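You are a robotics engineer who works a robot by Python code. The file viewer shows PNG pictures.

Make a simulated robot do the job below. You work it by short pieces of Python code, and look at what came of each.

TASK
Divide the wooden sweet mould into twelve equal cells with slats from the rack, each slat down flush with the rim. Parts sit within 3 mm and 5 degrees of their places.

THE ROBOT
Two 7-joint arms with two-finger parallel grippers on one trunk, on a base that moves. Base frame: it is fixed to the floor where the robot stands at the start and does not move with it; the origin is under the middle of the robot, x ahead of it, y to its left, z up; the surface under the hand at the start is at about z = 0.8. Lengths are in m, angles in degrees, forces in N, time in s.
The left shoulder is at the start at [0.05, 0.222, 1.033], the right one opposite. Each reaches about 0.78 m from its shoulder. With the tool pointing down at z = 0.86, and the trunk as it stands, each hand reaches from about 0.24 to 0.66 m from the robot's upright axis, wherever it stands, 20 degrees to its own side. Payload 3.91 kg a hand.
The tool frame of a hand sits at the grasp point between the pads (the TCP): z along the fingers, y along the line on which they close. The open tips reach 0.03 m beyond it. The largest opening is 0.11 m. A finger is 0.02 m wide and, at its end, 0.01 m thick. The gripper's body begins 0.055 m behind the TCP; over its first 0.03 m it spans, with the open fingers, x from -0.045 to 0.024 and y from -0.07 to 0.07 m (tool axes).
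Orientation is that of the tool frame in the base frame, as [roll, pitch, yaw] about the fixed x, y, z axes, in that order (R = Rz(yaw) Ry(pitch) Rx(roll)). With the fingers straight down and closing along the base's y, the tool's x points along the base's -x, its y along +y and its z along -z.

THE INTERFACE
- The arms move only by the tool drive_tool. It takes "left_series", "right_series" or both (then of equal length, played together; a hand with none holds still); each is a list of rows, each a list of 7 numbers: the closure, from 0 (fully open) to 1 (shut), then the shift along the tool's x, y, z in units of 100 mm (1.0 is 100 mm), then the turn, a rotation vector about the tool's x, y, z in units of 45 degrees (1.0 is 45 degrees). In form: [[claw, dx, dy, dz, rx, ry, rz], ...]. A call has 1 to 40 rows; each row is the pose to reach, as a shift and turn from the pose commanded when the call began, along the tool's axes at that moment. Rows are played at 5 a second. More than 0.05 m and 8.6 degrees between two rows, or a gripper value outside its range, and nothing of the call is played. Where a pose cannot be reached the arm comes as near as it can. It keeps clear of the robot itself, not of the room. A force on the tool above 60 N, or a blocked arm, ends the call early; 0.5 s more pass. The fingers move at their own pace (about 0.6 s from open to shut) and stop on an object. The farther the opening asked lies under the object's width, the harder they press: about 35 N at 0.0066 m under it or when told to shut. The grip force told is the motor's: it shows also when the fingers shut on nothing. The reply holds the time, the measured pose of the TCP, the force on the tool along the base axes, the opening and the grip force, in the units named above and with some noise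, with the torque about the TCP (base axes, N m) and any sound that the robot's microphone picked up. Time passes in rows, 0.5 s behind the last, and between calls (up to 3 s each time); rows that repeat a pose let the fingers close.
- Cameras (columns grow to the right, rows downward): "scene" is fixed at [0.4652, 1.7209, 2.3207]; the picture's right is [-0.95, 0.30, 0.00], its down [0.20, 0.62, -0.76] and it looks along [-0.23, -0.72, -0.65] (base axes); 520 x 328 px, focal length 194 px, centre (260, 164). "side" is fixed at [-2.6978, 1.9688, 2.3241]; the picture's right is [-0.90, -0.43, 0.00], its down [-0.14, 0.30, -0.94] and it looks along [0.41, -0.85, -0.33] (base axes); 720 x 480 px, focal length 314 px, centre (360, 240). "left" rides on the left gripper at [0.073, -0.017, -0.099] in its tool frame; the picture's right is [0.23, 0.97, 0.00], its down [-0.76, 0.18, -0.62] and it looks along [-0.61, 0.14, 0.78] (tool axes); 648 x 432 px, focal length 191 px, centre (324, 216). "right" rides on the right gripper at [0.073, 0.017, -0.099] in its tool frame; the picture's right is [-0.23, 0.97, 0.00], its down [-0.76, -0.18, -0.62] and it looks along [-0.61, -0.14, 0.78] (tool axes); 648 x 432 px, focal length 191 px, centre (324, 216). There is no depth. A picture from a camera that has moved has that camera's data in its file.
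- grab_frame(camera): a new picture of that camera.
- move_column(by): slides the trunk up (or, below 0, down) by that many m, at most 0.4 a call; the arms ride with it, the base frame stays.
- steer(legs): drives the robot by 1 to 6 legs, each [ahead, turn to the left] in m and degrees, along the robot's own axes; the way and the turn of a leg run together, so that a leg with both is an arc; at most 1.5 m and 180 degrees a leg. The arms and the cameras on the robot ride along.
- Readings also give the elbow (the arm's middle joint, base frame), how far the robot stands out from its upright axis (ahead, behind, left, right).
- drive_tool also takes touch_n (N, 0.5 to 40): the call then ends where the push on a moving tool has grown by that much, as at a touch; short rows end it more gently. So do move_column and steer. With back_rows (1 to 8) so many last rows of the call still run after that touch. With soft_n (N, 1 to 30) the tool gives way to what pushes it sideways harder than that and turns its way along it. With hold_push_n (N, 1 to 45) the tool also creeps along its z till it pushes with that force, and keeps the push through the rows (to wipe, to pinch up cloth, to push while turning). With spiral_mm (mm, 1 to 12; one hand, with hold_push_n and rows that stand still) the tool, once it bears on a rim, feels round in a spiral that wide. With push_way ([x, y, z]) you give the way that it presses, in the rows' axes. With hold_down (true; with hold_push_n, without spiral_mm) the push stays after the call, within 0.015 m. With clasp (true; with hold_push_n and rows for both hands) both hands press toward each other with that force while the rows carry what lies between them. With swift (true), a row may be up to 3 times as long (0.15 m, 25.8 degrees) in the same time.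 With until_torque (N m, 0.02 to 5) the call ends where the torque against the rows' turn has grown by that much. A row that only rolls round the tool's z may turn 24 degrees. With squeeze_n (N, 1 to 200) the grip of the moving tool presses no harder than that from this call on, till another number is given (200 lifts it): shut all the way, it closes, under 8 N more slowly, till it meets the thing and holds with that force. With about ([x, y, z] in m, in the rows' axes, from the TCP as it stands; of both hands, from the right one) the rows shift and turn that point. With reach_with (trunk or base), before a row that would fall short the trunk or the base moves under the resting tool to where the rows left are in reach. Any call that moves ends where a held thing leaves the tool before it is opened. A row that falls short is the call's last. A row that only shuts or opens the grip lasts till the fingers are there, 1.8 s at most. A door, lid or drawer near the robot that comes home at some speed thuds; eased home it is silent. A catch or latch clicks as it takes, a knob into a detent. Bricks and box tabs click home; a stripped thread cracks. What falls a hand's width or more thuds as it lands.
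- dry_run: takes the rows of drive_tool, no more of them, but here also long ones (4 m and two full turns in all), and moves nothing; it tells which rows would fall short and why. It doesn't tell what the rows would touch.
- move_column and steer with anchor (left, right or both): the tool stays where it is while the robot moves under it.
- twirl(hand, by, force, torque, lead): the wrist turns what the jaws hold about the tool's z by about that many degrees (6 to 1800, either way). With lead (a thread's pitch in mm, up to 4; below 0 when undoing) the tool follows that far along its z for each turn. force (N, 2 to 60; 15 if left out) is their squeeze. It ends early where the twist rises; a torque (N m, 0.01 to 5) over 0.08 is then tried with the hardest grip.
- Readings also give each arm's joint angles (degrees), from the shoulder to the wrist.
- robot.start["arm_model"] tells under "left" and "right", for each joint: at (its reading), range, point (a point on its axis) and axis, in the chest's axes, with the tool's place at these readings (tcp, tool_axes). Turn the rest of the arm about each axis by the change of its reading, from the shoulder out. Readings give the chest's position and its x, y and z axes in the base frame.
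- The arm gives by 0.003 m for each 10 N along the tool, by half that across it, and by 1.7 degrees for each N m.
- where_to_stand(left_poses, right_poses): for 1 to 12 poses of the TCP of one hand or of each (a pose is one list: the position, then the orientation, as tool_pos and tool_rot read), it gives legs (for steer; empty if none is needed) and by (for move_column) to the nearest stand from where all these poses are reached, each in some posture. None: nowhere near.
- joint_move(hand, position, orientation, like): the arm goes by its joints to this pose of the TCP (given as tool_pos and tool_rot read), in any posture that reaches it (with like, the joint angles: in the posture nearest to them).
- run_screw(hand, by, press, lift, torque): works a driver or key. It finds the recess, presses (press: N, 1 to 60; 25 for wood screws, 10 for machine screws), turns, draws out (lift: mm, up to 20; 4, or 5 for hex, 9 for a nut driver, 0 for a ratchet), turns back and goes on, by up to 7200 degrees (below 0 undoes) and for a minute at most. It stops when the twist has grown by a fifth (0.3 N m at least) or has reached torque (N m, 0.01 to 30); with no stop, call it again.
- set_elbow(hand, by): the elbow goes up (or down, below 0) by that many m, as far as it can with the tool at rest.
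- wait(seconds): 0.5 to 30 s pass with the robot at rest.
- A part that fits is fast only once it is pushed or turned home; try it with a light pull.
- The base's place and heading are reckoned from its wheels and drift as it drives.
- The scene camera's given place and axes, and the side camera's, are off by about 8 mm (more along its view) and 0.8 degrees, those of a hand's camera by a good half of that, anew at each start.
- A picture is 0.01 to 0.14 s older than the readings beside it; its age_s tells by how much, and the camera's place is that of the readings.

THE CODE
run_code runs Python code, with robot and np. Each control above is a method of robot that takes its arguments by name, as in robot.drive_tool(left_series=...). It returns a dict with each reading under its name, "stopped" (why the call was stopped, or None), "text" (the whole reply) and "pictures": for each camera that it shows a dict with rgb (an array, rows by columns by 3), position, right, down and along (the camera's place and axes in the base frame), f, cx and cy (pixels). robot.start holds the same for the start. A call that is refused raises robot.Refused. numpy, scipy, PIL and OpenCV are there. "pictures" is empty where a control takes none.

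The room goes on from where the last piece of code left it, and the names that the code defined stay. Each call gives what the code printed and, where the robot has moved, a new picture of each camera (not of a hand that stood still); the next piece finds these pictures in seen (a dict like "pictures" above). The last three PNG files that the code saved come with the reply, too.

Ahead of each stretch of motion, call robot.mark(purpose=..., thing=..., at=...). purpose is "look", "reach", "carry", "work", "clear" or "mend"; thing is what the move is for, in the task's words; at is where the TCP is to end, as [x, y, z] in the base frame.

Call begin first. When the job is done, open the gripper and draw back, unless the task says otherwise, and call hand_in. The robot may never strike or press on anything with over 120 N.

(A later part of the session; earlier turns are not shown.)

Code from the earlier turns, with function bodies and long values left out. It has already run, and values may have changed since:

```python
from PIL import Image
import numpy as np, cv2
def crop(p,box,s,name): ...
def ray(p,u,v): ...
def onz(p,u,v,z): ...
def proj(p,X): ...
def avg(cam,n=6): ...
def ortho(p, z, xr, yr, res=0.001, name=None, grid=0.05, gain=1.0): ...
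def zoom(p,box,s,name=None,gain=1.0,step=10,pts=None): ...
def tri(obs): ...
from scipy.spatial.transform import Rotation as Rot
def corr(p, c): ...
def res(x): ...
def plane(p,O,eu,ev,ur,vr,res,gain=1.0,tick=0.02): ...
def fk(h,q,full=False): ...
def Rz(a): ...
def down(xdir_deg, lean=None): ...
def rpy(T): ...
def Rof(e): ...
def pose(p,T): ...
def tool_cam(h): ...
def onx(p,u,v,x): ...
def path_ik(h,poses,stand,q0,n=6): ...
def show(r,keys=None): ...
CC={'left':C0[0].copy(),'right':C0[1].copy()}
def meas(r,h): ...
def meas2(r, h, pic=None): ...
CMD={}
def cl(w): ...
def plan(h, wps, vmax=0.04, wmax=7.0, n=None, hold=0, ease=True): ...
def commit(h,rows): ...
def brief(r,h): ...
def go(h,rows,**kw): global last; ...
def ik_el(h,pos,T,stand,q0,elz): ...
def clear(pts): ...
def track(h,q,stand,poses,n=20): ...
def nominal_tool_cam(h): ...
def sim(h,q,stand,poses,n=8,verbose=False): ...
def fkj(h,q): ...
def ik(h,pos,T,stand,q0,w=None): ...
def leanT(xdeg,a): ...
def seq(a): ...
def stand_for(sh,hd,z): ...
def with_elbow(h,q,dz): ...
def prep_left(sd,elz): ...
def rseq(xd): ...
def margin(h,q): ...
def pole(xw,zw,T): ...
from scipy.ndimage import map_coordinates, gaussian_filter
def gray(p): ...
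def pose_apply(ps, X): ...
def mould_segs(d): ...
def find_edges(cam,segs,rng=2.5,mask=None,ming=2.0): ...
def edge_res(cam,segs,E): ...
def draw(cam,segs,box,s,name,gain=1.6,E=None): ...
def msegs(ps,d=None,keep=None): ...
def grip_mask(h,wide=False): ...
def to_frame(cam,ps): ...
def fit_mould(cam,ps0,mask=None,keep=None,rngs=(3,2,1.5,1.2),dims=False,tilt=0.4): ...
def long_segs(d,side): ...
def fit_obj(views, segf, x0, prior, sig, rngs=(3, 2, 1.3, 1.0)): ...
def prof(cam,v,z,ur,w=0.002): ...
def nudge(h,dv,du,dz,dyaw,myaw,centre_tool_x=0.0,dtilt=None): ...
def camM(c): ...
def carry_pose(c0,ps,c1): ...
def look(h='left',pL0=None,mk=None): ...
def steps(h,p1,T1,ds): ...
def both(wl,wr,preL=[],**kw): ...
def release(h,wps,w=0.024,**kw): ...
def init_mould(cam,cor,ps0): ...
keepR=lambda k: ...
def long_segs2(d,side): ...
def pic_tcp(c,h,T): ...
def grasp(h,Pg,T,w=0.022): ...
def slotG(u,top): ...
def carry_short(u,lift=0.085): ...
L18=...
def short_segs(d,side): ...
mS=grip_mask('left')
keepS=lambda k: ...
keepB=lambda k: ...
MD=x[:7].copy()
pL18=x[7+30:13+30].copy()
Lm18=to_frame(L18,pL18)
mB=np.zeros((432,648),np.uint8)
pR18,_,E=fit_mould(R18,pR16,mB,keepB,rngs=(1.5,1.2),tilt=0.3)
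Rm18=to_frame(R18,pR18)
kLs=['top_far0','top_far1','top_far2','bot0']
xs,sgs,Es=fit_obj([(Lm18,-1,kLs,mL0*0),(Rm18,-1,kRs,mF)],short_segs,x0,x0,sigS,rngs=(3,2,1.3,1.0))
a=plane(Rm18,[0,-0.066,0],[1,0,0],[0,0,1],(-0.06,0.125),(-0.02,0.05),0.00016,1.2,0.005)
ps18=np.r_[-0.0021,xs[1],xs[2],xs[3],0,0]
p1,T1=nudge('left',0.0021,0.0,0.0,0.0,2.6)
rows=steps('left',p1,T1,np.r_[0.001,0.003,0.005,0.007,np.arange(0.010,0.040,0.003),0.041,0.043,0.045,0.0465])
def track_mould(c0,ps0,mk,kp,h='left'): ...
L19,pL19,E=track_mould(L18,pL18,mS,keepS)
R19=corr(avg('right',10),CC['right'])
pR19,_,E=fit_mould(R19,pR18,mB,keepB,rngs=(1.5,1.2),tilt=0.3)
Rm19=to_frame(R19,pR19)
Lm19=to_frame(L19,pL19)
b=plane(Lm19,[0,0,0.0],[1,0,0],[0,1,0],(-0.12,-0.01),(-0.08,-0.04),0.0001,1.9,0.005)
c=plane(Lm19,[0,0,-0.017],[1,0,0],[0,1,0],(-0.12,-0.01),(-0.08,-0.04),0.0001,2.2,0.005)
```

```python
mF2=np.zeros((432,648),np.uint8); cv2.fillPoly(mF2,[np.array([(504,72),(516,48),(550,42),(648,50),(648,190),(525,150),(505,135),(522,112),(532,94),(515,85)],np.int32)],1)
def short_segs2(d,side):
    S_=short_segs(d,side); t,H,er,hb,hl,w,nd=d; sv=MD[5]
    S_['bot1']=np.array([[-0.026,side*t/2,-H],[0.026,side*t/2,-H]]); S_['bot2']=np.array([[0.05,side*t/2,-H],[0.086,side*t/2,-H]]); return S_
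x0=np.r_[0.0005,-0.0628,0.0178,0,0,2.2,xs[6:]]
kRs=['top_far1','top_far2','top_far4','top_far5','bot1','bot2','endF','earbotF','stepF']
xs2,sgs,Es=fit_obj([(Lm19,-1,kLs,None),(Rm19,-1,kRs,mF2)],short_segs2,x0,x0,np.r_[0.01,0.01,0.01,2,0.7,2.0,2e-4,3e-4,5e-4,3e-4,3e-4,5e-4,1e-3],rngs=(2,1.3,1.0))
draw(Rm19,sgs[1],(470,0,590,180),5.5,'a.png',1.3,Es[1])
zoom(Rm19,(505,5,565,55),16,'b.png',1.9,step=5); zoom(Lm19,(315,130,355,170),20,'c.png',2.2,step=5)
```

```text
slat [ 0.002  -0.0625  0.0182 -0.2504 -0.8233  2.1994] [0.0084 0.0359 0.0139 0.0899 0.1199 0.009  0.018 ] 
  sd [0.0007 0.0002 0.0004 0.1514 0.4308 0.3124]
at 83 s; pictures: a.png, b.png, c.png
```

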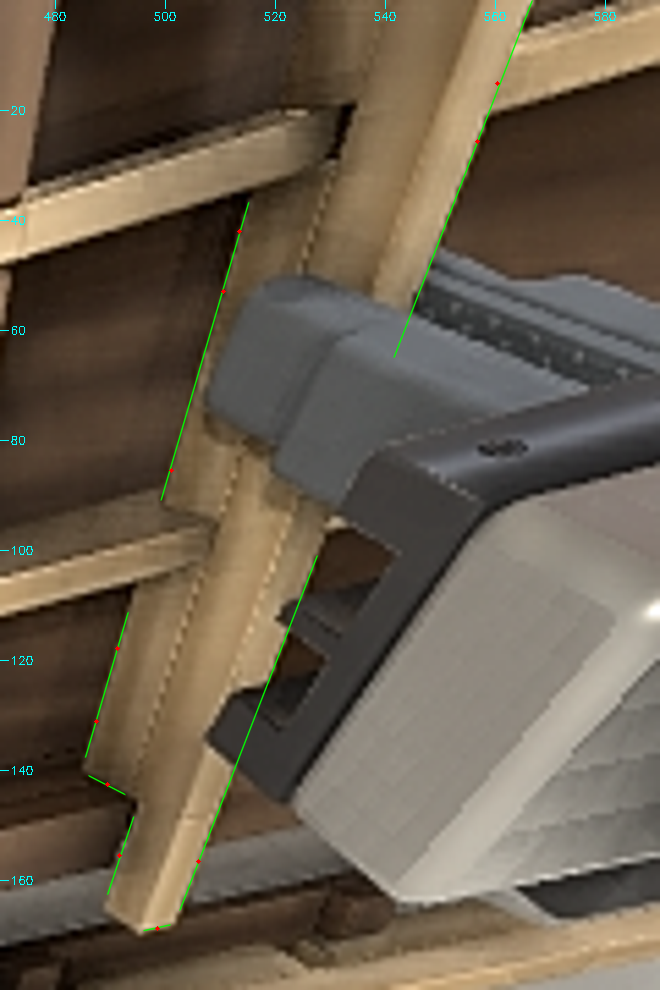

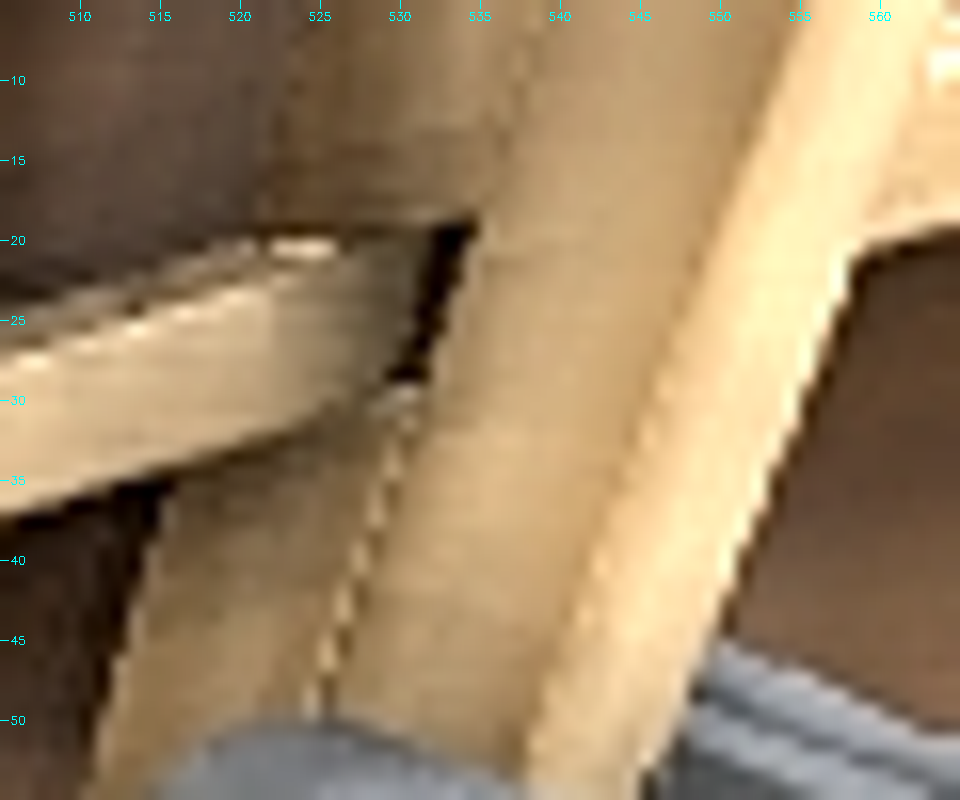

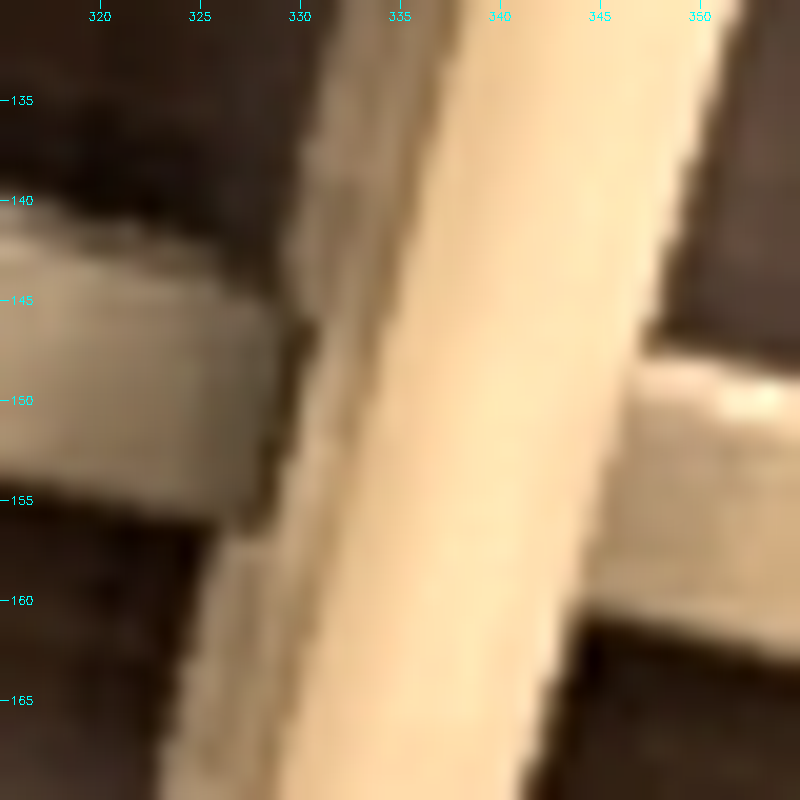

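```python
robot.mark(purpose="carry",thing="short slat into the mould's right slots",at=[0.552,0.591,0.868])
def about(h,c,rotvec_deg,shift):
    p,T=CMD[h]; Rr=Rot.from_rotvec(np.radians(rotvec_deg)).as_matrix(); return c+Rr@(p-c)+shift,Rr@T
ev,eu=Rz(2.6)@[1,0,0],Rz(2.6)@[0,1,0]
c=CMD['left'][0]+0.027*ev+[0,0,-0.049]
rows=[]
for k in (0.35,0.7,1.0):
    p1,T1=about('left',c,-2.0*k*eu,(-0.0001*ev+0.0003*eu)); rows+=steps('left',p1,T1,[0.0])
rows+=steps('left',p1,T1,np.arange(0.0015,0.0211,0.0015))
r=go('left',rows,touch_n=10)
L20,pL20,E=track_mould(L19,pL19,mS,keepS); Lm20=to_frame(L20,pL20); print('slat',carry_pose(Lm19,np.r_[0.0012,-0.0626,0.0182,-0.15,0,2.2],Lm20))
R20=corr(avg('right',10),CC['right']); zoom(R20,(410,0,648,190),4,'b.png',1.2); zoom(L20,(200,0,500,260),3.5,'a.png',1.7,step=20)
```

```text
left t 84.9 stopped stopped in row 8 (left hand): the force on the tool changed by as much as was asked; the commanded pose now lies on the row's line, as far along as the tool got pos [0.5524, 0.5902, 0.8864] rot [-179.8, -12.7, -177.3] F [3.2, -0.7, 0.0] M [0.01, 0.01, 0.06] w 0.0072 g 35.1 
  q [69.6, 34.7, -79.3, 131.2, 89.2, -97.7, 100.0] elbow [0.6004, 0.8795, 1.0264] chest [0.2998, 0.5118, 1.1135] cmd [0.5524 0.5902 0.8864] [-179.8  -12.7 -177.3]
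   left joints allow a turn about the tool's z of [270.0, -70.0]
   stopped in row 8 (left hand) the force on the tool changed by as much as was asked; the commanded pose now lies on the row's line, as far along as the tool got
mould [0.5462 0.6565 0.859  2.5604 0.3054 0.5558]  n 107 med 0.099
slat [-0.0001 -0.0625  0.0171 -0.007  -0.2209 -0.4429]
at 85 s; pictures: scene, side, b.png, a.png
```

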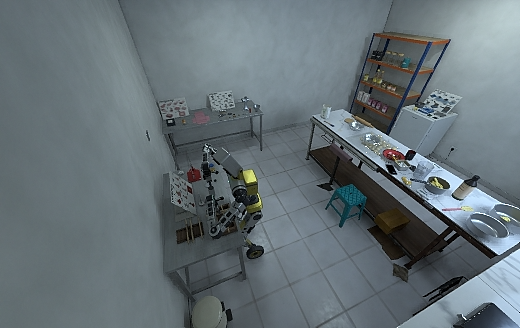

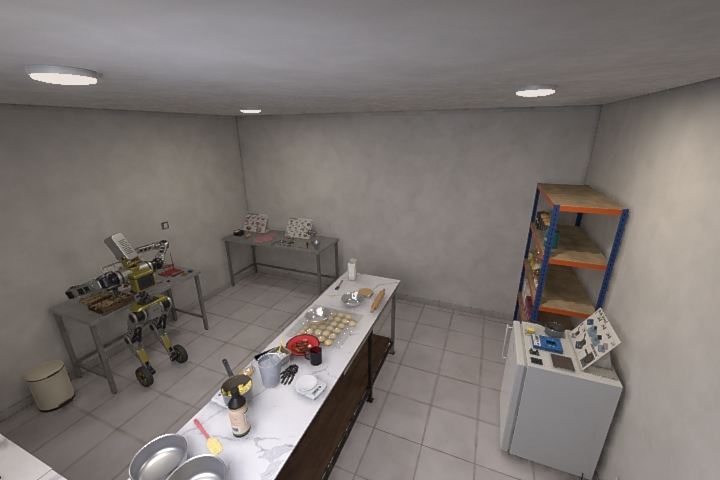

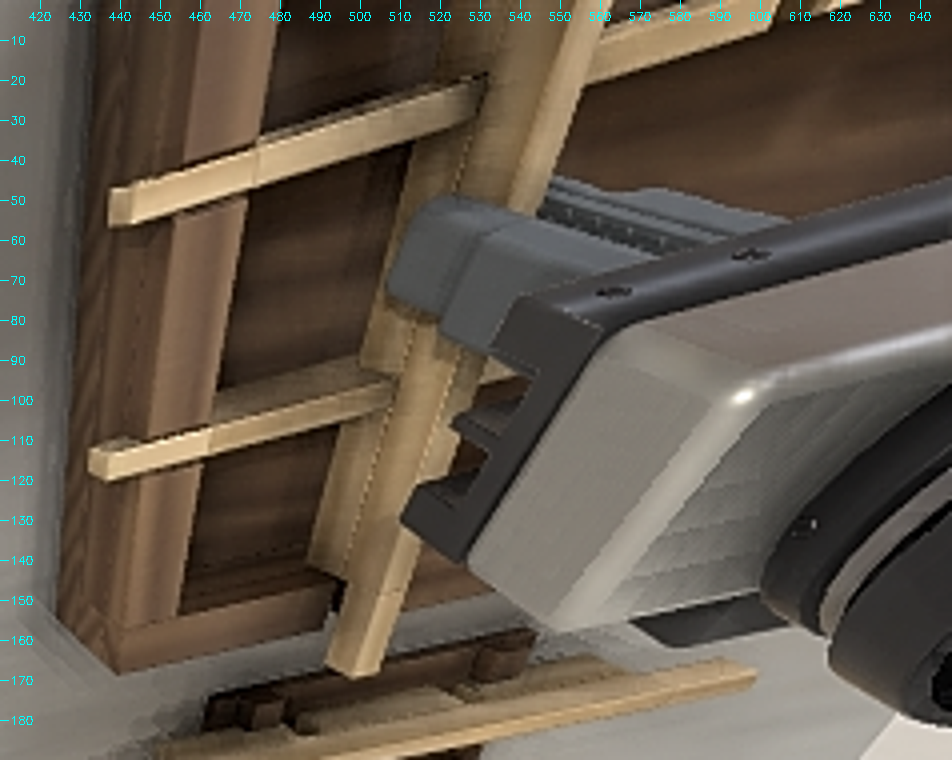

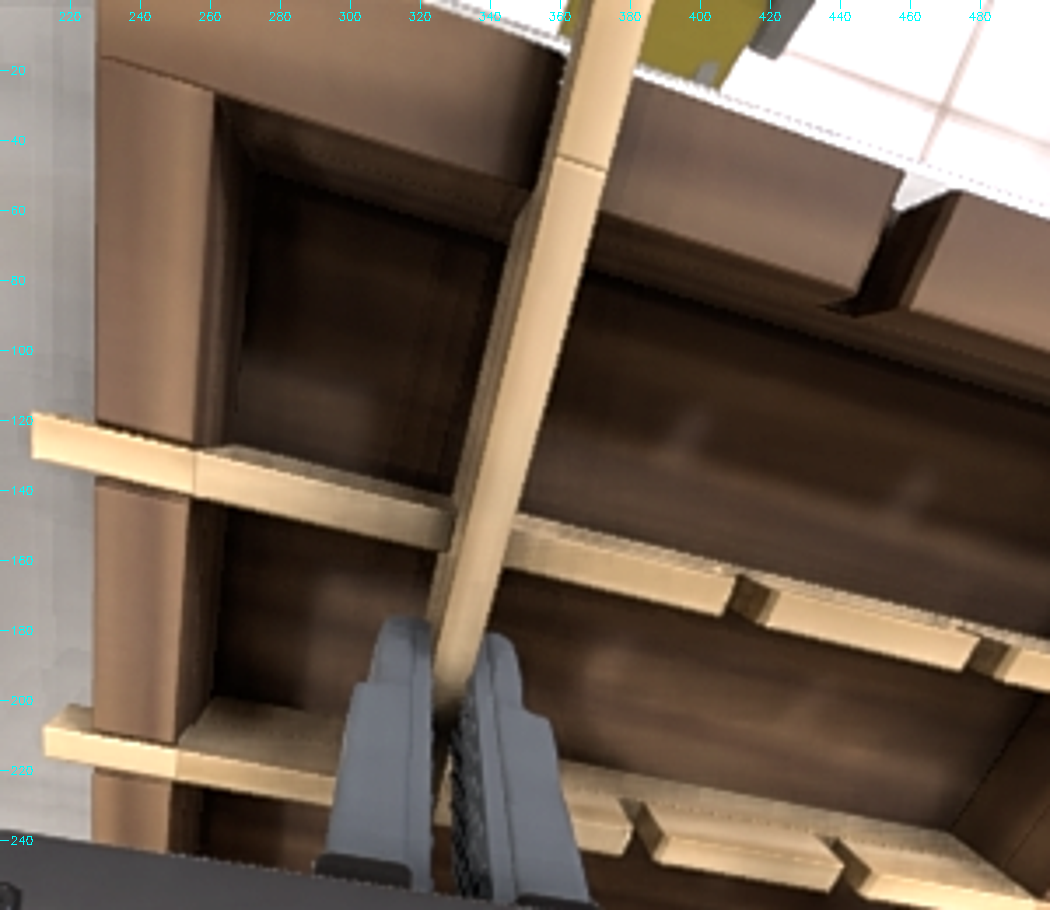

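```python
pR20,_,E=fit_mould(R20,pR19,mB,keepB,rngs=(1.5,1.2),tilt=0.3); Rm20=to_frame(R20,pR20)
x0=np.r_[0.0,-0.0625,0.0171,0,0,0,xs2[6:]]
xs3,sgs,Es=fit_obj([(Lm20,-1,kLs,None),(Rm20,-1,kRs,mF2)],short_segs2,x0,x0,np.r_[0.01,0.01,0.01,2,0.7,2.0,2e-4,3e-4,5e-4,3e-4,3e-4,5e-4,1e-3],rngs=(2,1.3,1.0))
R20b=dict(Rm20); R20b['rgb']=avg('right',20)['rgb']
Image.fromarray(plane(R20b,[0,-0.0667,0],[1,0,0],[0,0,1],(-0.06,0.125),(-0.035,0.03),0.00016,1.6,0.005)).save('a.png')
Image.fromarray(np.hstack([zoom(R20b,(505,5,550,50),14,None,1.9,step=5),zoom(R20b,(480,75,525,120),14,None,1.9,step=5)])).save('b.png')
Image.fromarray(np.vstack([plane(c,[0,0,0.0],[1,0,0],[0,1,0],(-0.12,0.05),(-0.10,-0.04),0.00015,1.9,0.005) for c in (Lm19,Lm20)])).save('c.png')
print(onz(Lm20,365.7,46.5,0.017)[0]+0.09)
```

```text
mould [ 0.546   0.6545  0.858   2.3807 -0.0147 -0.0371]  n 26 med 0.09
slat [ 0.0005 -0.0624  0.0167 -0.0538 -1.2025 -0.3525] [0.0084 0.0357 0.014  0.0898 0.12   0.009  0.018 ] 
  sd [0.0007 0.0002 0.0003 0.1337 0.3899 0.2958]
-0.00119621401292834
at 85 s; pictures: a.png, b.png, c.png
```

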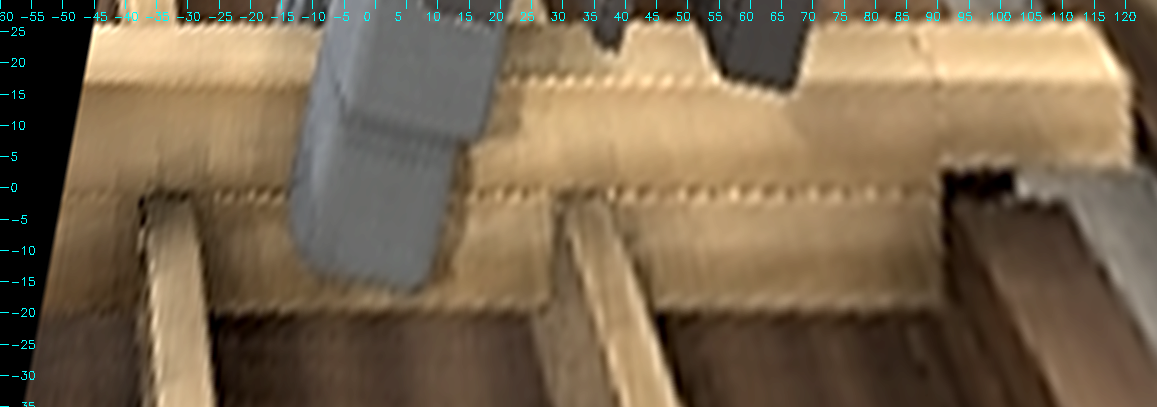

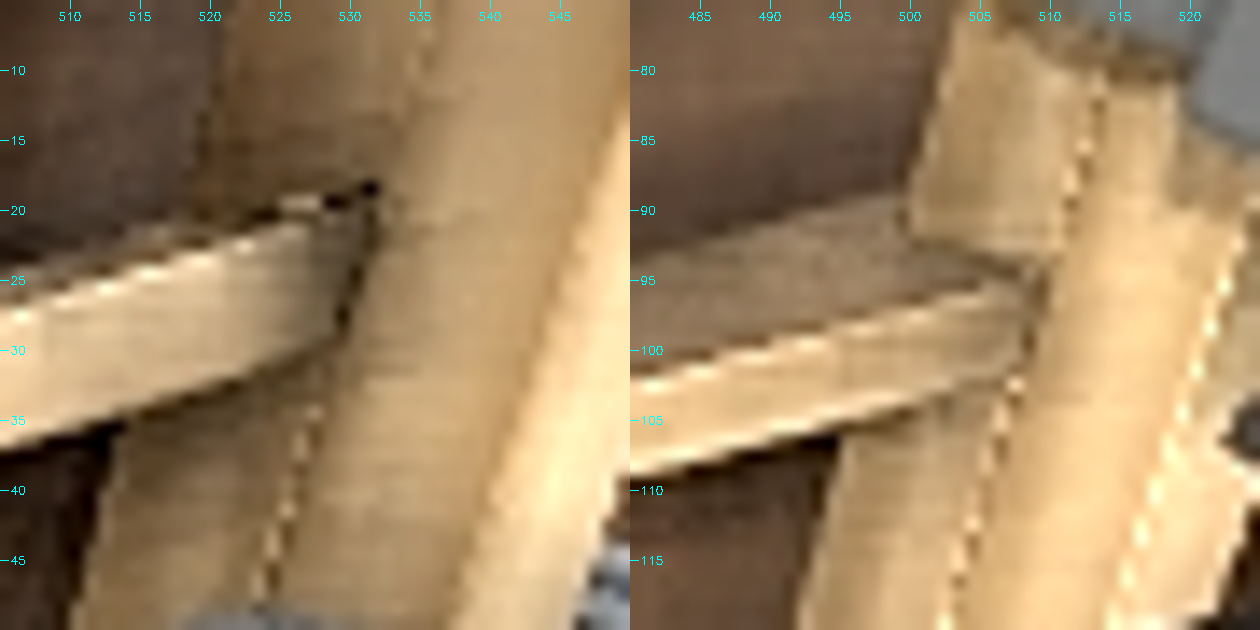

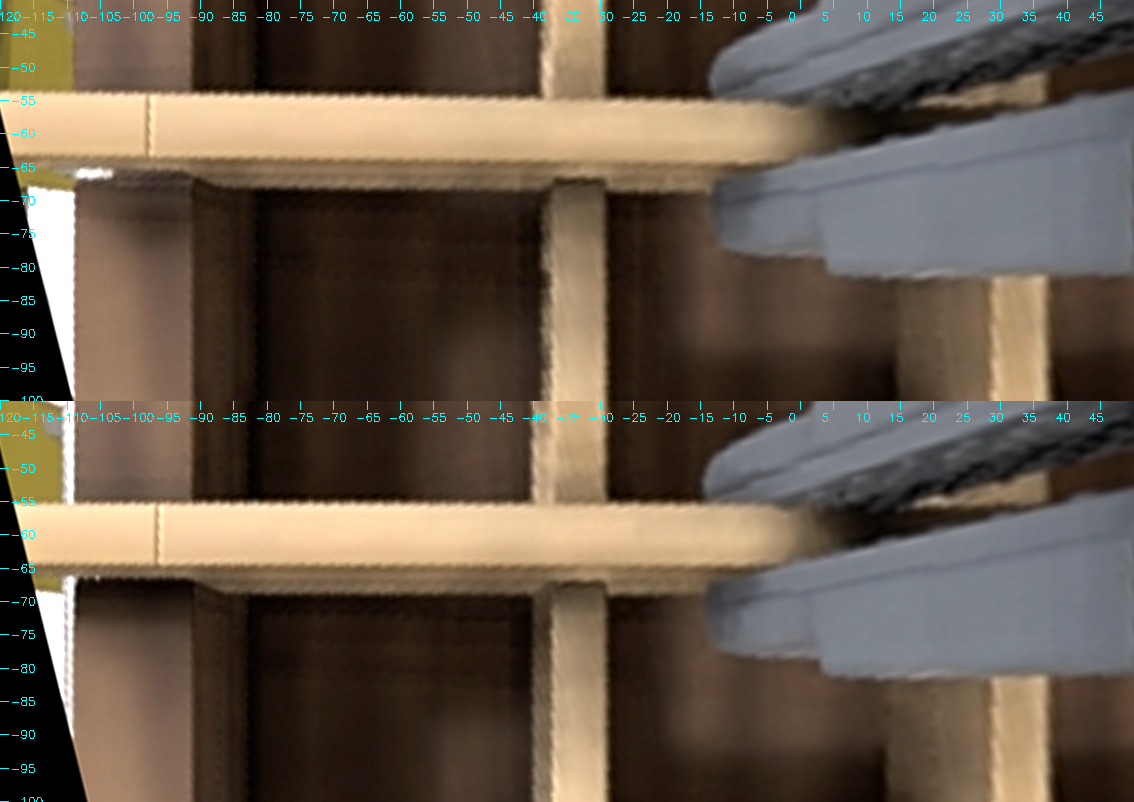

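```python
robot.mark(purpose="work",thing="press the short slat flush",at=[0.552,0.591,0.869])
p1,T1=nudge('left',0.0003,0.0,0.0,0.0,2.6)
r=go('left',steps('left',p1,T1,np.arange(0.002,0.0261,0.002)),touch_n=25)
L21,pL21,E=track_mould(L20,pL20,mS,keepS); Lm21=to_frame(L21,pL21); print('slat',carry_pose(Lm20,np.r_[0.0,-0.0625,0.0168,0,0,-0.35],Lm21))
R21=corr(avg('right',10),CC['right']); zoom(R21,(410,0,648,190),4,'b.png',1.2); zoom(L21,(200,0,500,260),3.5,'a.png',1.7,step=20)
```

```text
left t 86.8 stopped stopped in row 7 (left hand): the force on the tool changed by as much as was asked; the commanded pose now lies on the row's line, as far along as the tool got pos [0.5511, 0.5909, 0.886] rot [-179.7, -12.6, -177.5] F [0.1, 0.3, -0.7] M [0.0, -0.02, -0.01] w 0.0072 g 35.0 
  q [69.3, 34.7, -79.5, 131.3, 88.7, -97.7, 99.9] elbow [0.6004, 0.8755, 1.0264] chest [0.2996, 0.5118, 1.1134] cmd [0.5511 0.5909 0.886 ] [-179.7  -12.6 -177.5]
   left joints allow a turn about the tool's z of [270.0, -70.0]
   stopped in row 7 (left hand) the force on the tool changed by as much as was asked; the commanded pose now lies on the row's line, as far along as the tool got
mould [0.5464 0.6558 0.8578 2.5617 0.3098 0.6246]  n 111 med 0.10200000000000001
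slat [-0.0006 -0.0624  0.0149 -0.2457  0.0357 -0.6314]
at 87 s; pictures: scene, side, b.png, a.png
```

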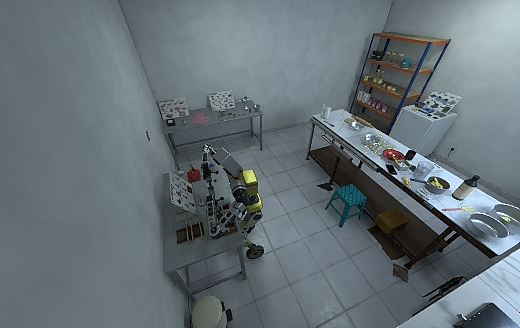

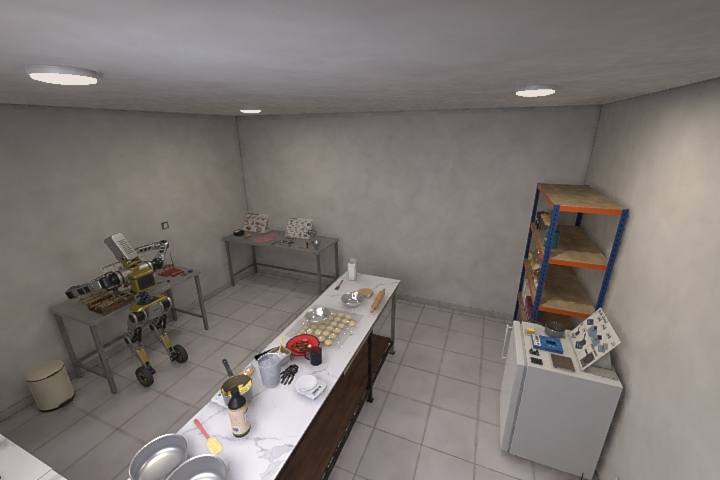

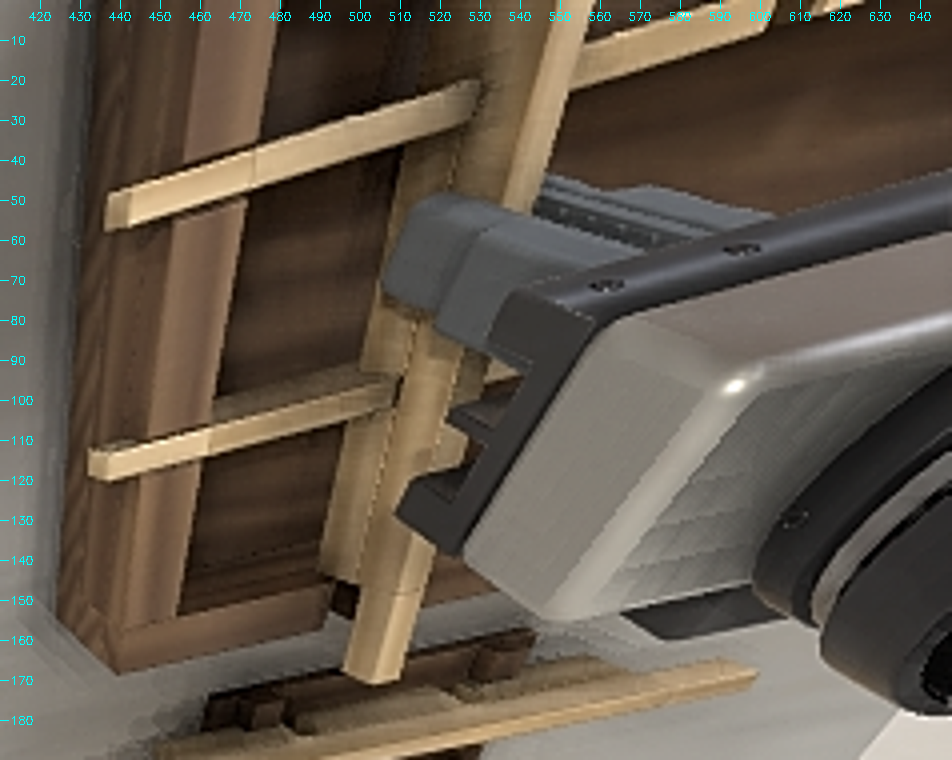

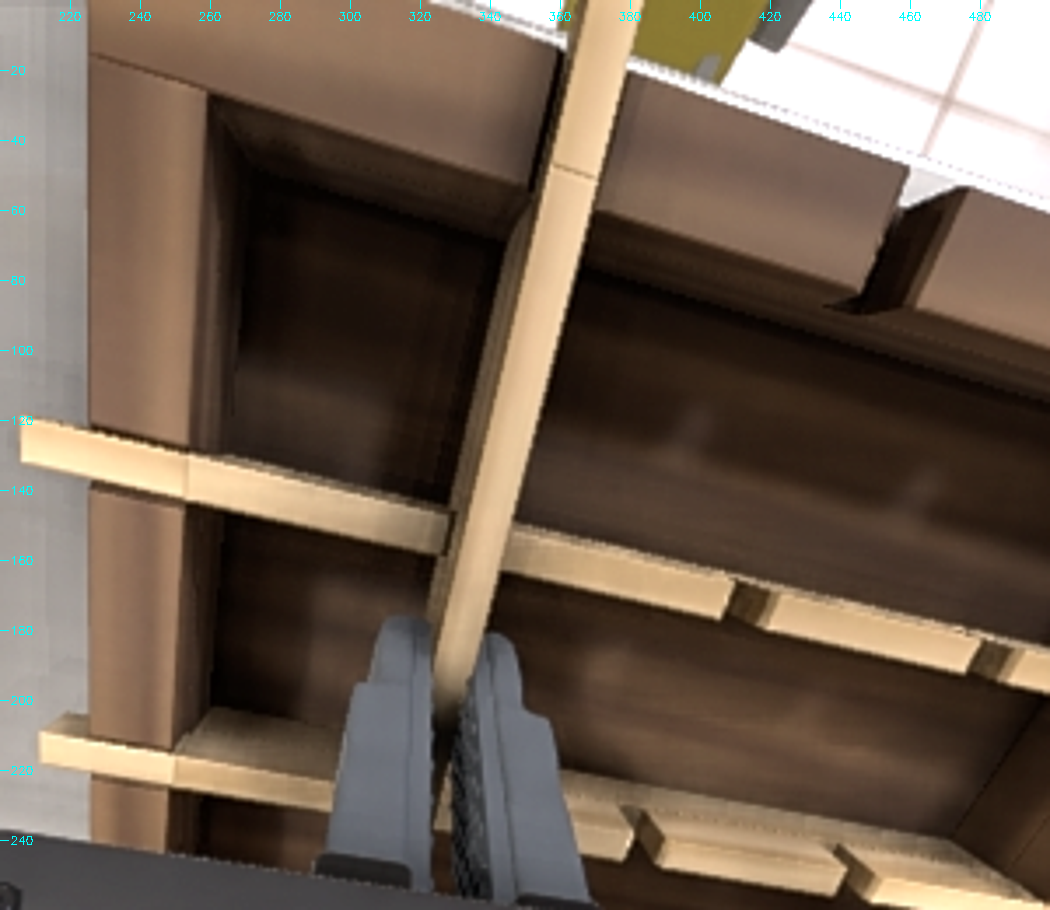

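```python
pR21,_,E=fit_mould(R21,pR20,mB,keepB,rngs=(1.5,1.2),tilt=0.3); Rm21=to_frame(R21,pR21); Rm21['rgb']=avg('right',20)['rgb']
x0=np.r_[-0.001,-0.0625,0.0145,0,0,-4,xs3[6:]]
xs4,sgs,Es=fit_obj([(Lm21,-1,kLs,None),(Rm21,-1,kRs,mF2)],short_segs2,x0,x0,np.r_[0.01,0.01,0.01,2,0.7,3.0,2e-4,3e-4,5e-4,3e-4,3e-4,5e-4,1e-3],rngs=(3,2,1.3,1.0))
Image.fromarray(np.vstack([plane(c,[0,-0.0667,0],[1,0,0],[0,0,1],(-0.06,0.125),(-0.035,0.03),0.00016,1.6,0.005) for c in (R20b,Rm21)])).save('a.png')
Image.fromarray(np.hstack([zoom(Rm21,(505,5,550,50),14,None,1.9,step=5),zoom(Rm21,(480,75,525,120),14,None,1.9,step=5)])).save('b.png')
Image.fromarray(np.vstack([plane(c,[0,0,0.0],[0,1,0],[1,0,0],(-0.155,0.155),(-0.05,0.05),0.00025,1.7,0.01) for c in (Lm18,Lm21)])).save('c.png')
```

```text
mould [ 0.5459  0.6543  0.8583  2.3753 -0.0147 -0.0323]  n 26 med 0.054
slat [-0.0013 -0.0624  0.0157 -0.4443 -1.3612 -5.5272] [0.0085 0.0357 0.014  0.0898 0.12   0.009  0.018 ] 
  sd [0.0005 0.0002 0.0003 0.1381 0.3882 0.2485]
at 87 s; pictures: a.png, b.png, c.png
```

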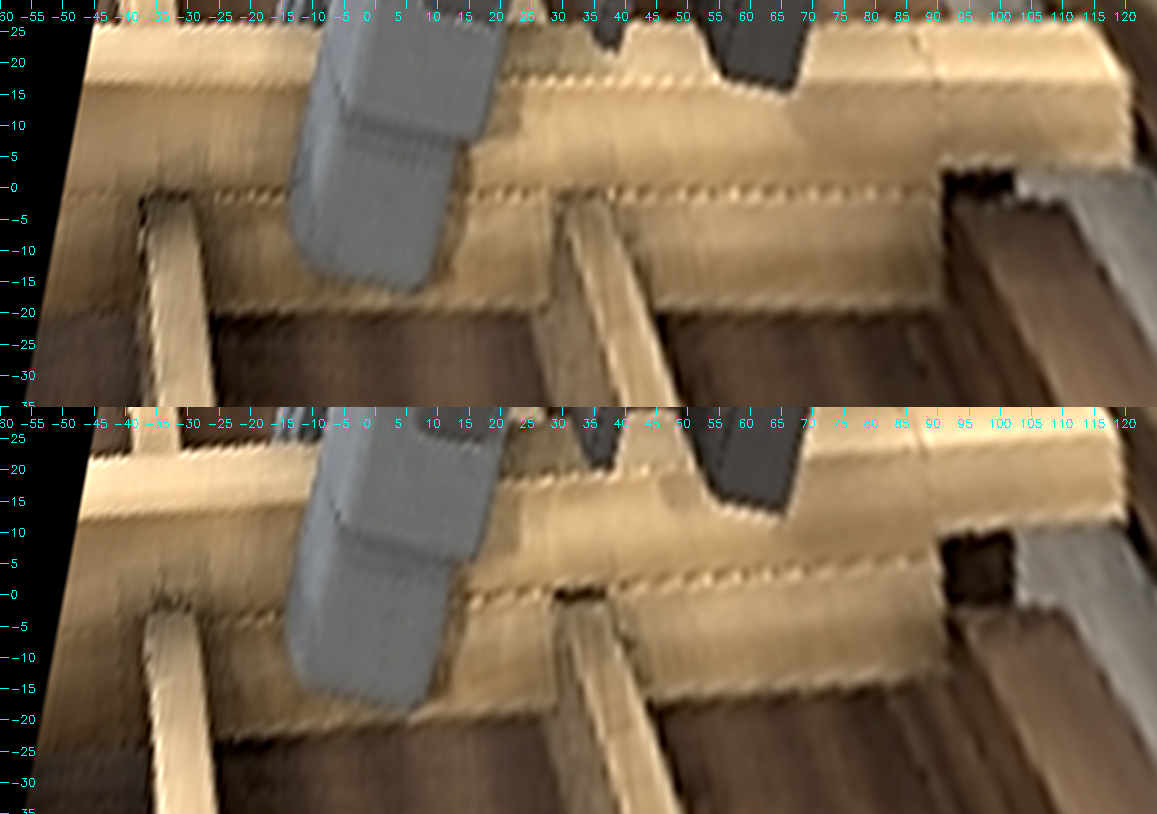

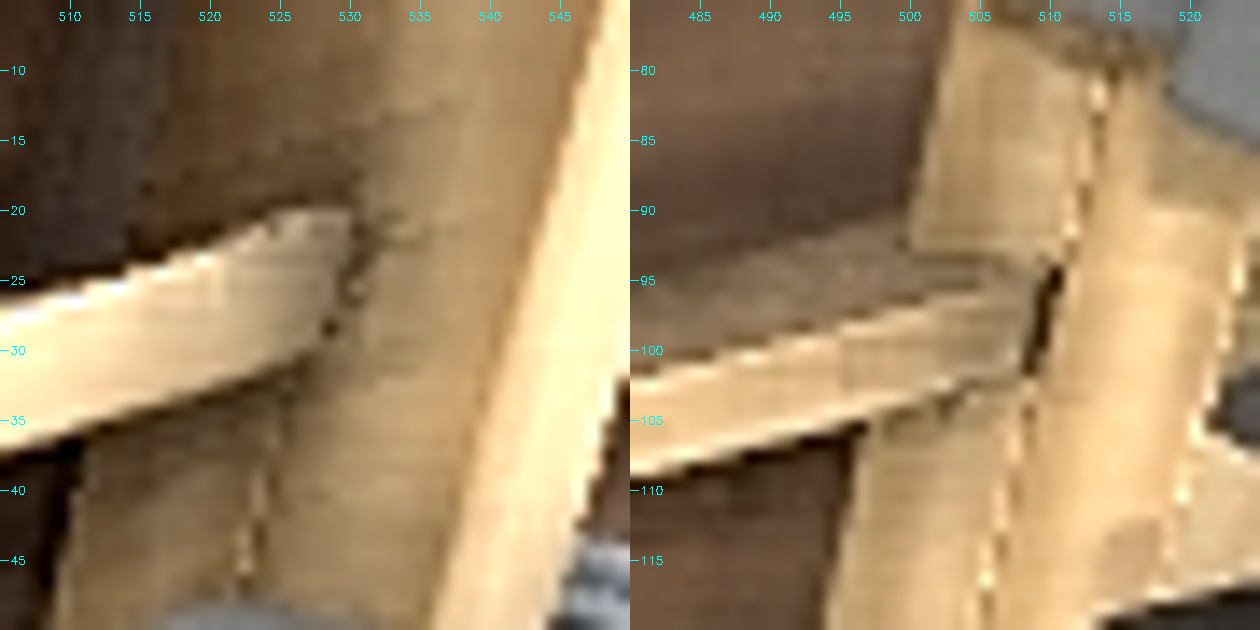

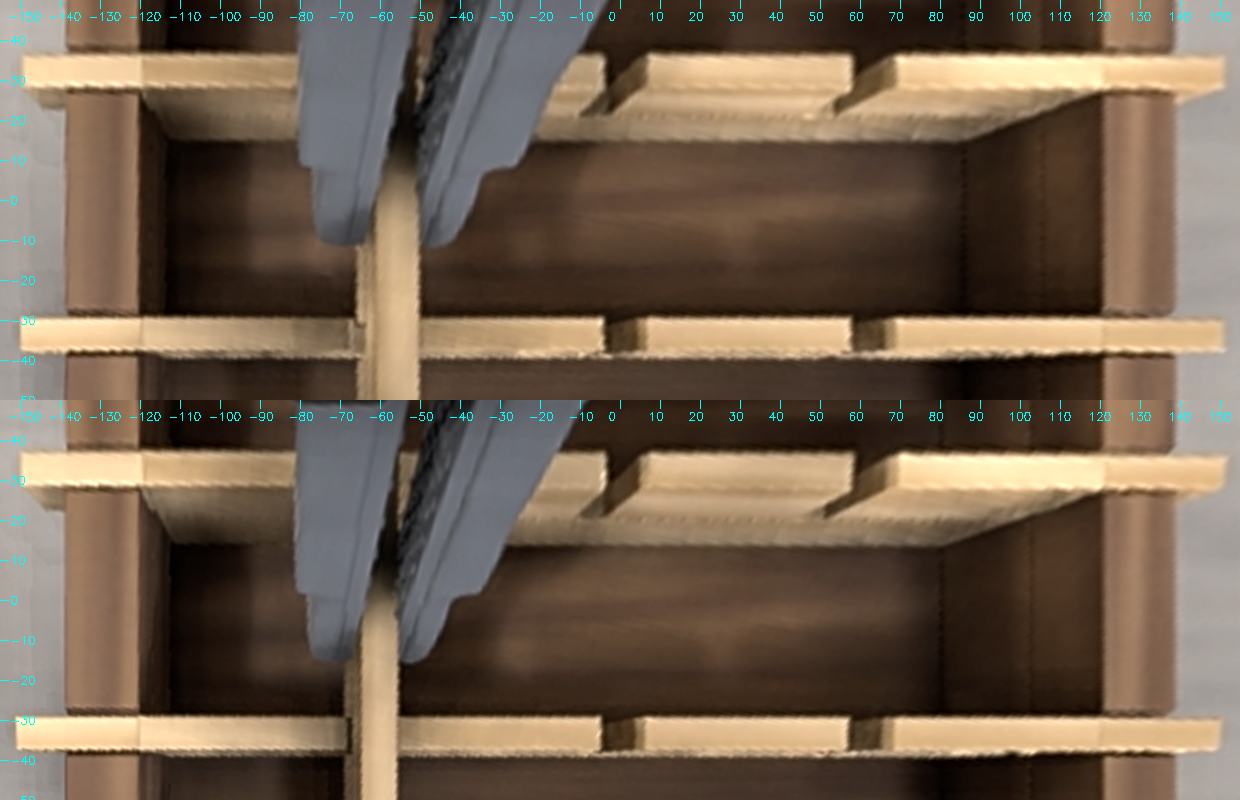

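```python
robot.mark(purpose="mend",thing="short slat caught at the far crossing",at=[0.554,0.5915,0.889])
c=CMD['left'][0]+0.029*ev+[0,0,-0.027]
rows=[]
for k in (0.2,0.4,0.6,0.8,1.0):
    p1,T1=about('left',c,5.1*k*eu+np.array([0,0,0.25])*max(0,2*k-1),np.array([0,0,0.0008])*k+0.0006*eu*max(0,2*k-1)); rows+=steps('left',p1,T1,[0.0])
r=go('left',rows)
L22,pL22,E=track_mould(L21,pL21,mS,keepS); Lm22=to_frame(L22,pL22); g22=carry_pose(Lm21,xs4[:6],Lm22); print('carried',g22)
R22=corr(avg('right',20),CC['right']); pR22,_,E=fit_mould(R22,pR21,mB,keepB,rngs=(1.5,1.2),tilt=0.3); Rm22=to_frame(R22,pR22)
x0=np.r_[g22[:4],0,g22[5],xs3[6:]]
xs5,sgs,Es=fit_obj([(Lm22,-1,kLs,None),(Rm22,-1,kRs,mF2)],short_segs2,x0,x0,np.r_[0.01,0.01,0.01,2,0.7,3.0,2e-4,3e-4,5e-4,3e-4,3e-4,5e-4,1e-3],rngs=(3,2,1.3,1.0))
Image.fromarray(plane(Rm22,[0,xs5[1]-0.0042,0],[1,0,0],[0,0,1],(-0.06,0.125),(-0.035,0.03),0.00016,1.6,0.005)).save('a.png')
Image.fromarray(plane(Lm22,[0,0,0.0],[0,1,0],[1,0,0],(-0.155,0.155),(-0.12,0.05),0.00025,1.7,0.01)).save('c.png')
```

```text
left t 88.0 stopped None pos [0.5539, 0.5918, 0.8891] rot [-179.8, -17.6, -177.4] F [1.8, 0.0, -0.8] M [0.0, -0.16, 0.04] w 0.0072 g 34.8 
  q [68.9, 34.8, -78.3, 127.8, 93.6, -98.1, 97.0] elbow [0.5975, 0.8789, 1.0269] chest [0.2998, 0.5119, 1.1136] cmd [0.5536 0.5915 0.8893] [-179.7   -17.7  -177.25]
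   left joints allow a turn about the tool's z of [270.0, -70.0]
mould [0.5452 0.6549 0.8586 2.4363 0.2596 0.6153]  n 102 med 0.105
carried [ 0.0004 -0.062   0.0193 -0.2811 -1.1662 -0.3243]
mould [ 0.5464  0.6549  0.8574  2.3579 -0.0204 -0.0418]  n 26 med 0.087
slat [ 0.0004 -0.0619  0.0196 -0.0967 -1.0208 -0.2492] [0.0085 0.0357 0.014  0.0898 0.12   0.009  0.018 ] 
  sd [0.0006 0.0002 0.0003 0.1354 0.3907 0.2833]
at 88 s; pictures: scene, left, side, a.png, c.png
```

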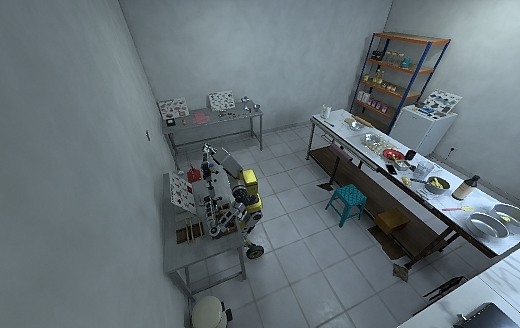

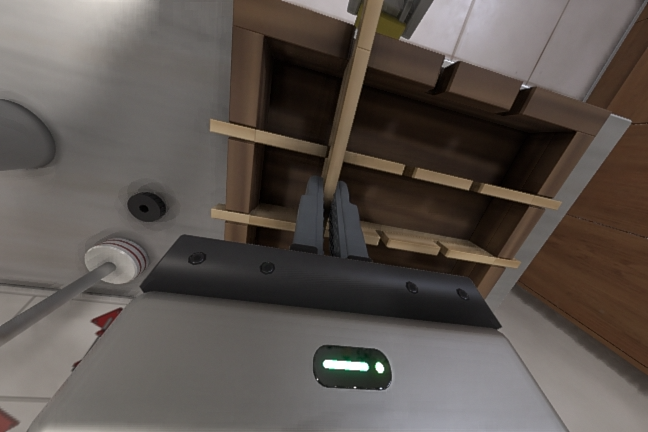

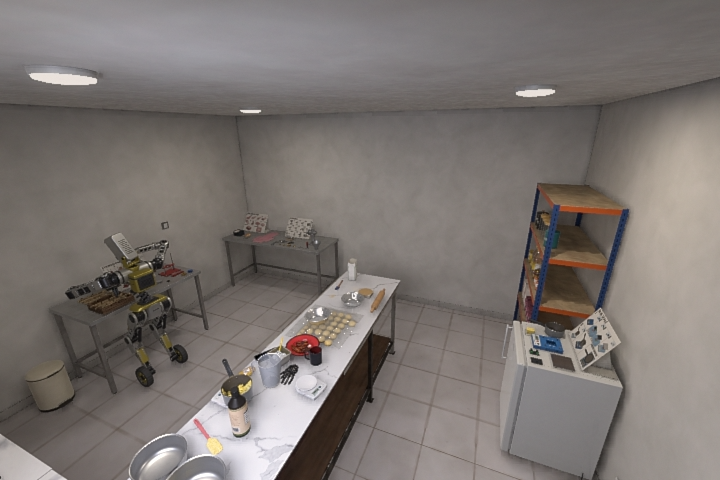

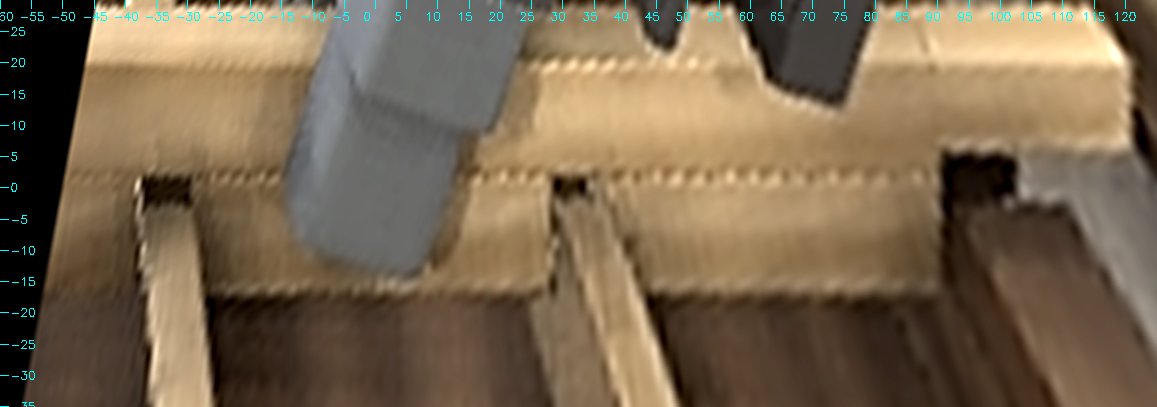

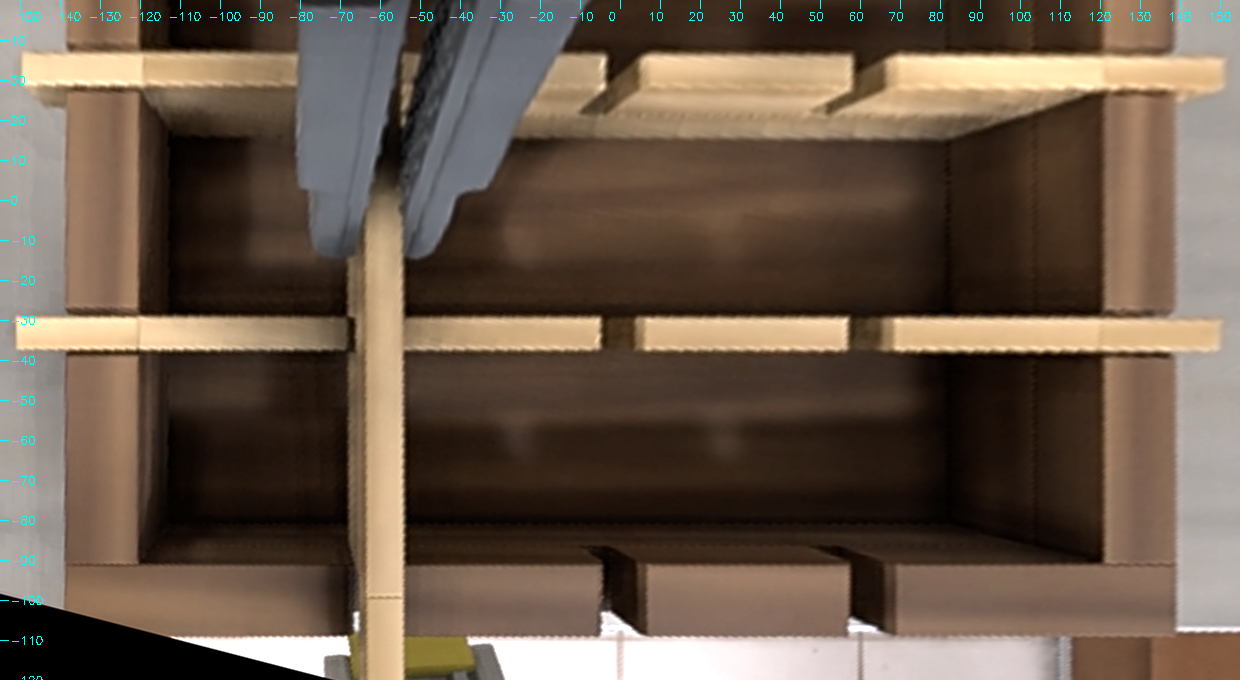

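```python
Lm22['rgb']=avg('left',24)['rgb']
Image.fromarray(plane(Lm22,[0,0,0.0],[1,0,0],[0,1,0],(-0.115,-0.015),(-0.076,-0.05),0.00008,2.0,0.002)[:, :]).save('a.png')
def uprof(cam,v0,v1,z,ur):
    us=np.arange(ur[0],ur[1],0.0001); X=np.stack(np.broadcast_arrays(np.linspace(v0,v1,15)[:,None],us[None,:],z),-1); uv=proj(cam,X)
    return us,map_coordinates(cam['rgb'].astype(float)@[0.45,0.4,0.15],[uv[...,1]-0.5,uv[...,0]-0.5],order=3).mean(0)
def edges(cam,v0,v1,ur,z=0.0,th=1.5):
    us,p=uprof(cam,v0,v1,z,ur); g=p[6:]-p[:-6]; u=us[3:-3]
    return [(round(u[i]*1000,1),round(g[i])) for i in range(4,len(g)-4) if abs(g[i])==np.abs(g[i-4:i+5]).max() and abs(g[i])>th*2]
for nm,(v0,v1) in [('rim',(-0.106,-0.094)),('near long',(-0.0355,-0.0305)),('far long',(0.0305,0.035))]:
    for c0 in (-0.0622,0,0.0622):
        print(nm,c0,edges(Lm22,v0,v1,(c0-0.01,c0+0.011)))
    print(nm,'ends',edges(Lm22,v0,v1,(-0.155,-0.115)),edges(Lm22,v0,v1,(0.115,0.156)))
print('walls',edges(Lm22,-0.08,-0.045,(-0.145,-0.115)),edges(Lm22,-0.08,-0.045,(0.115,0.145)))
print('short slat',edges(Lm22,-0.08,-0.045,(-0.072,-0.05)),Lm22['position'])
```

```text
rim -0.0622 [(np.float64(-69.2), -5), (np.float64(-67.9), 9), (np.float64(-66.6), 29), (np.float64(-65.5), -6), (np.float64(-63.4), 32), (np.float64(-55.4), 5), (np.float64(-54.2), -49), (np.float64(-52.9), 4)]
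rim 0 [(np.float64(-5.8), -8), (np.float64(-4.9), 4), (np.float64(-4.0), -9), (np.float64(-2.2), -8), (np.float64(-1.1), -5), (np.float64(0.2), -5), (np.float64(4.3), 12), (np.float64(6.6), 22)]
rim 0.0622 [(np.float64(57.5), -21), (np.float64(60.0), -3), (np.float64(66.0), 10), (np.float64(69.0), 17)]
rim ends [(np.float64(-154.1), 7), (np.float64(-151.3), 6), (np.float64(-148.0), 6), (np.float64(-144.4), 7), (np.float64(-141.2), 6), (np.float64(-139.0), -18), (np.float64(-138.0), 8), (np.float64(-134.6), 5), (np.float64(-131.3), 5), (np.float64(-127.7), 5), (np.float64(-124.4), 5)] [(np.float64(139.0), 22)]
near long -0.0622 [(np.float64(-71.5), -4), (np.float64(-68.3), -17), (np.float64(-66.2), 38), (np.float64(-64.8), -8), (np.float64(-63.5), 15), (np.float64(-61.6), 4), (np.float64(-60.5), 3), (np.float64(-54.5), -19), (np.float64(-53.1), 3)]
near long 0 [(np.float64(-6.3), 7), (np.float64(-5.0), -49), (np.float64(-3.3), 7), (np.float64(3.6), 22), (np.float64(6.0), 18)]
near long 0.0622 [(np.float64(55.3), 4), (np.float64(56.9), -44), (np.float64(58.7), 6), (np.float64(65.4), 16), (np.float64(68.4), 18)]
near long ends [(np.float64(-151.0), 39), (np.float64(-121.0), -9), (np.float64(-120.0), 12)] [(np.float64(119.6), -5), (np.float64(150.0), -7)]
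far long -0.0622 [(np.float64(-63.0), -3), (np.float64(-56.1), -22), (np.float64(-54.7), 21)]
far long 0 [(np.float64(-5.2), 15), (np.float64(-3.7), -48), (np.float64(-1.6), 5), (np.float64(1.5), 4), (np.float64(4.8), 25), (np.float64(7.1), 7)]
far long 0.0622 [(np.float64(56.3), 5), (np.float64(58.1), -38), (np.float64(60.3), 5), (np.float64(63.4), 3), (np.float64(66.3), 21), (np.float64(69.3), 8)]
far long ends [(np.float64(-149.6), 27), (np.float64(-119.6), -19), (np.float64(-118.4), 4)] [(np.float64(120.6), -6), (np.float64(150.9), -8)]
walls [(np.float64(-139.0), -23), (np.float64(-138.1), 7), (np.float64(-120.7), -19), (np.float64(-118.8), 4), (np.float64(-117.3), -9)] [(np.float64(120.9), 22), (np.float64(138.9), 14)]
short slat [(np.float64(-68.0), 27), (np.float64(-66.7), -3), (np.float64(-65.7), 6), (np.float64(-64.7), -6), (np.float64(-63.6), 28), (np.float64(-55.4), 5), (np.float64(-54.2), -58), (np.float64(-52.6), 5)] [-0.039  -0.0812  0.1505]
at 88 s; pictures: a.png
```

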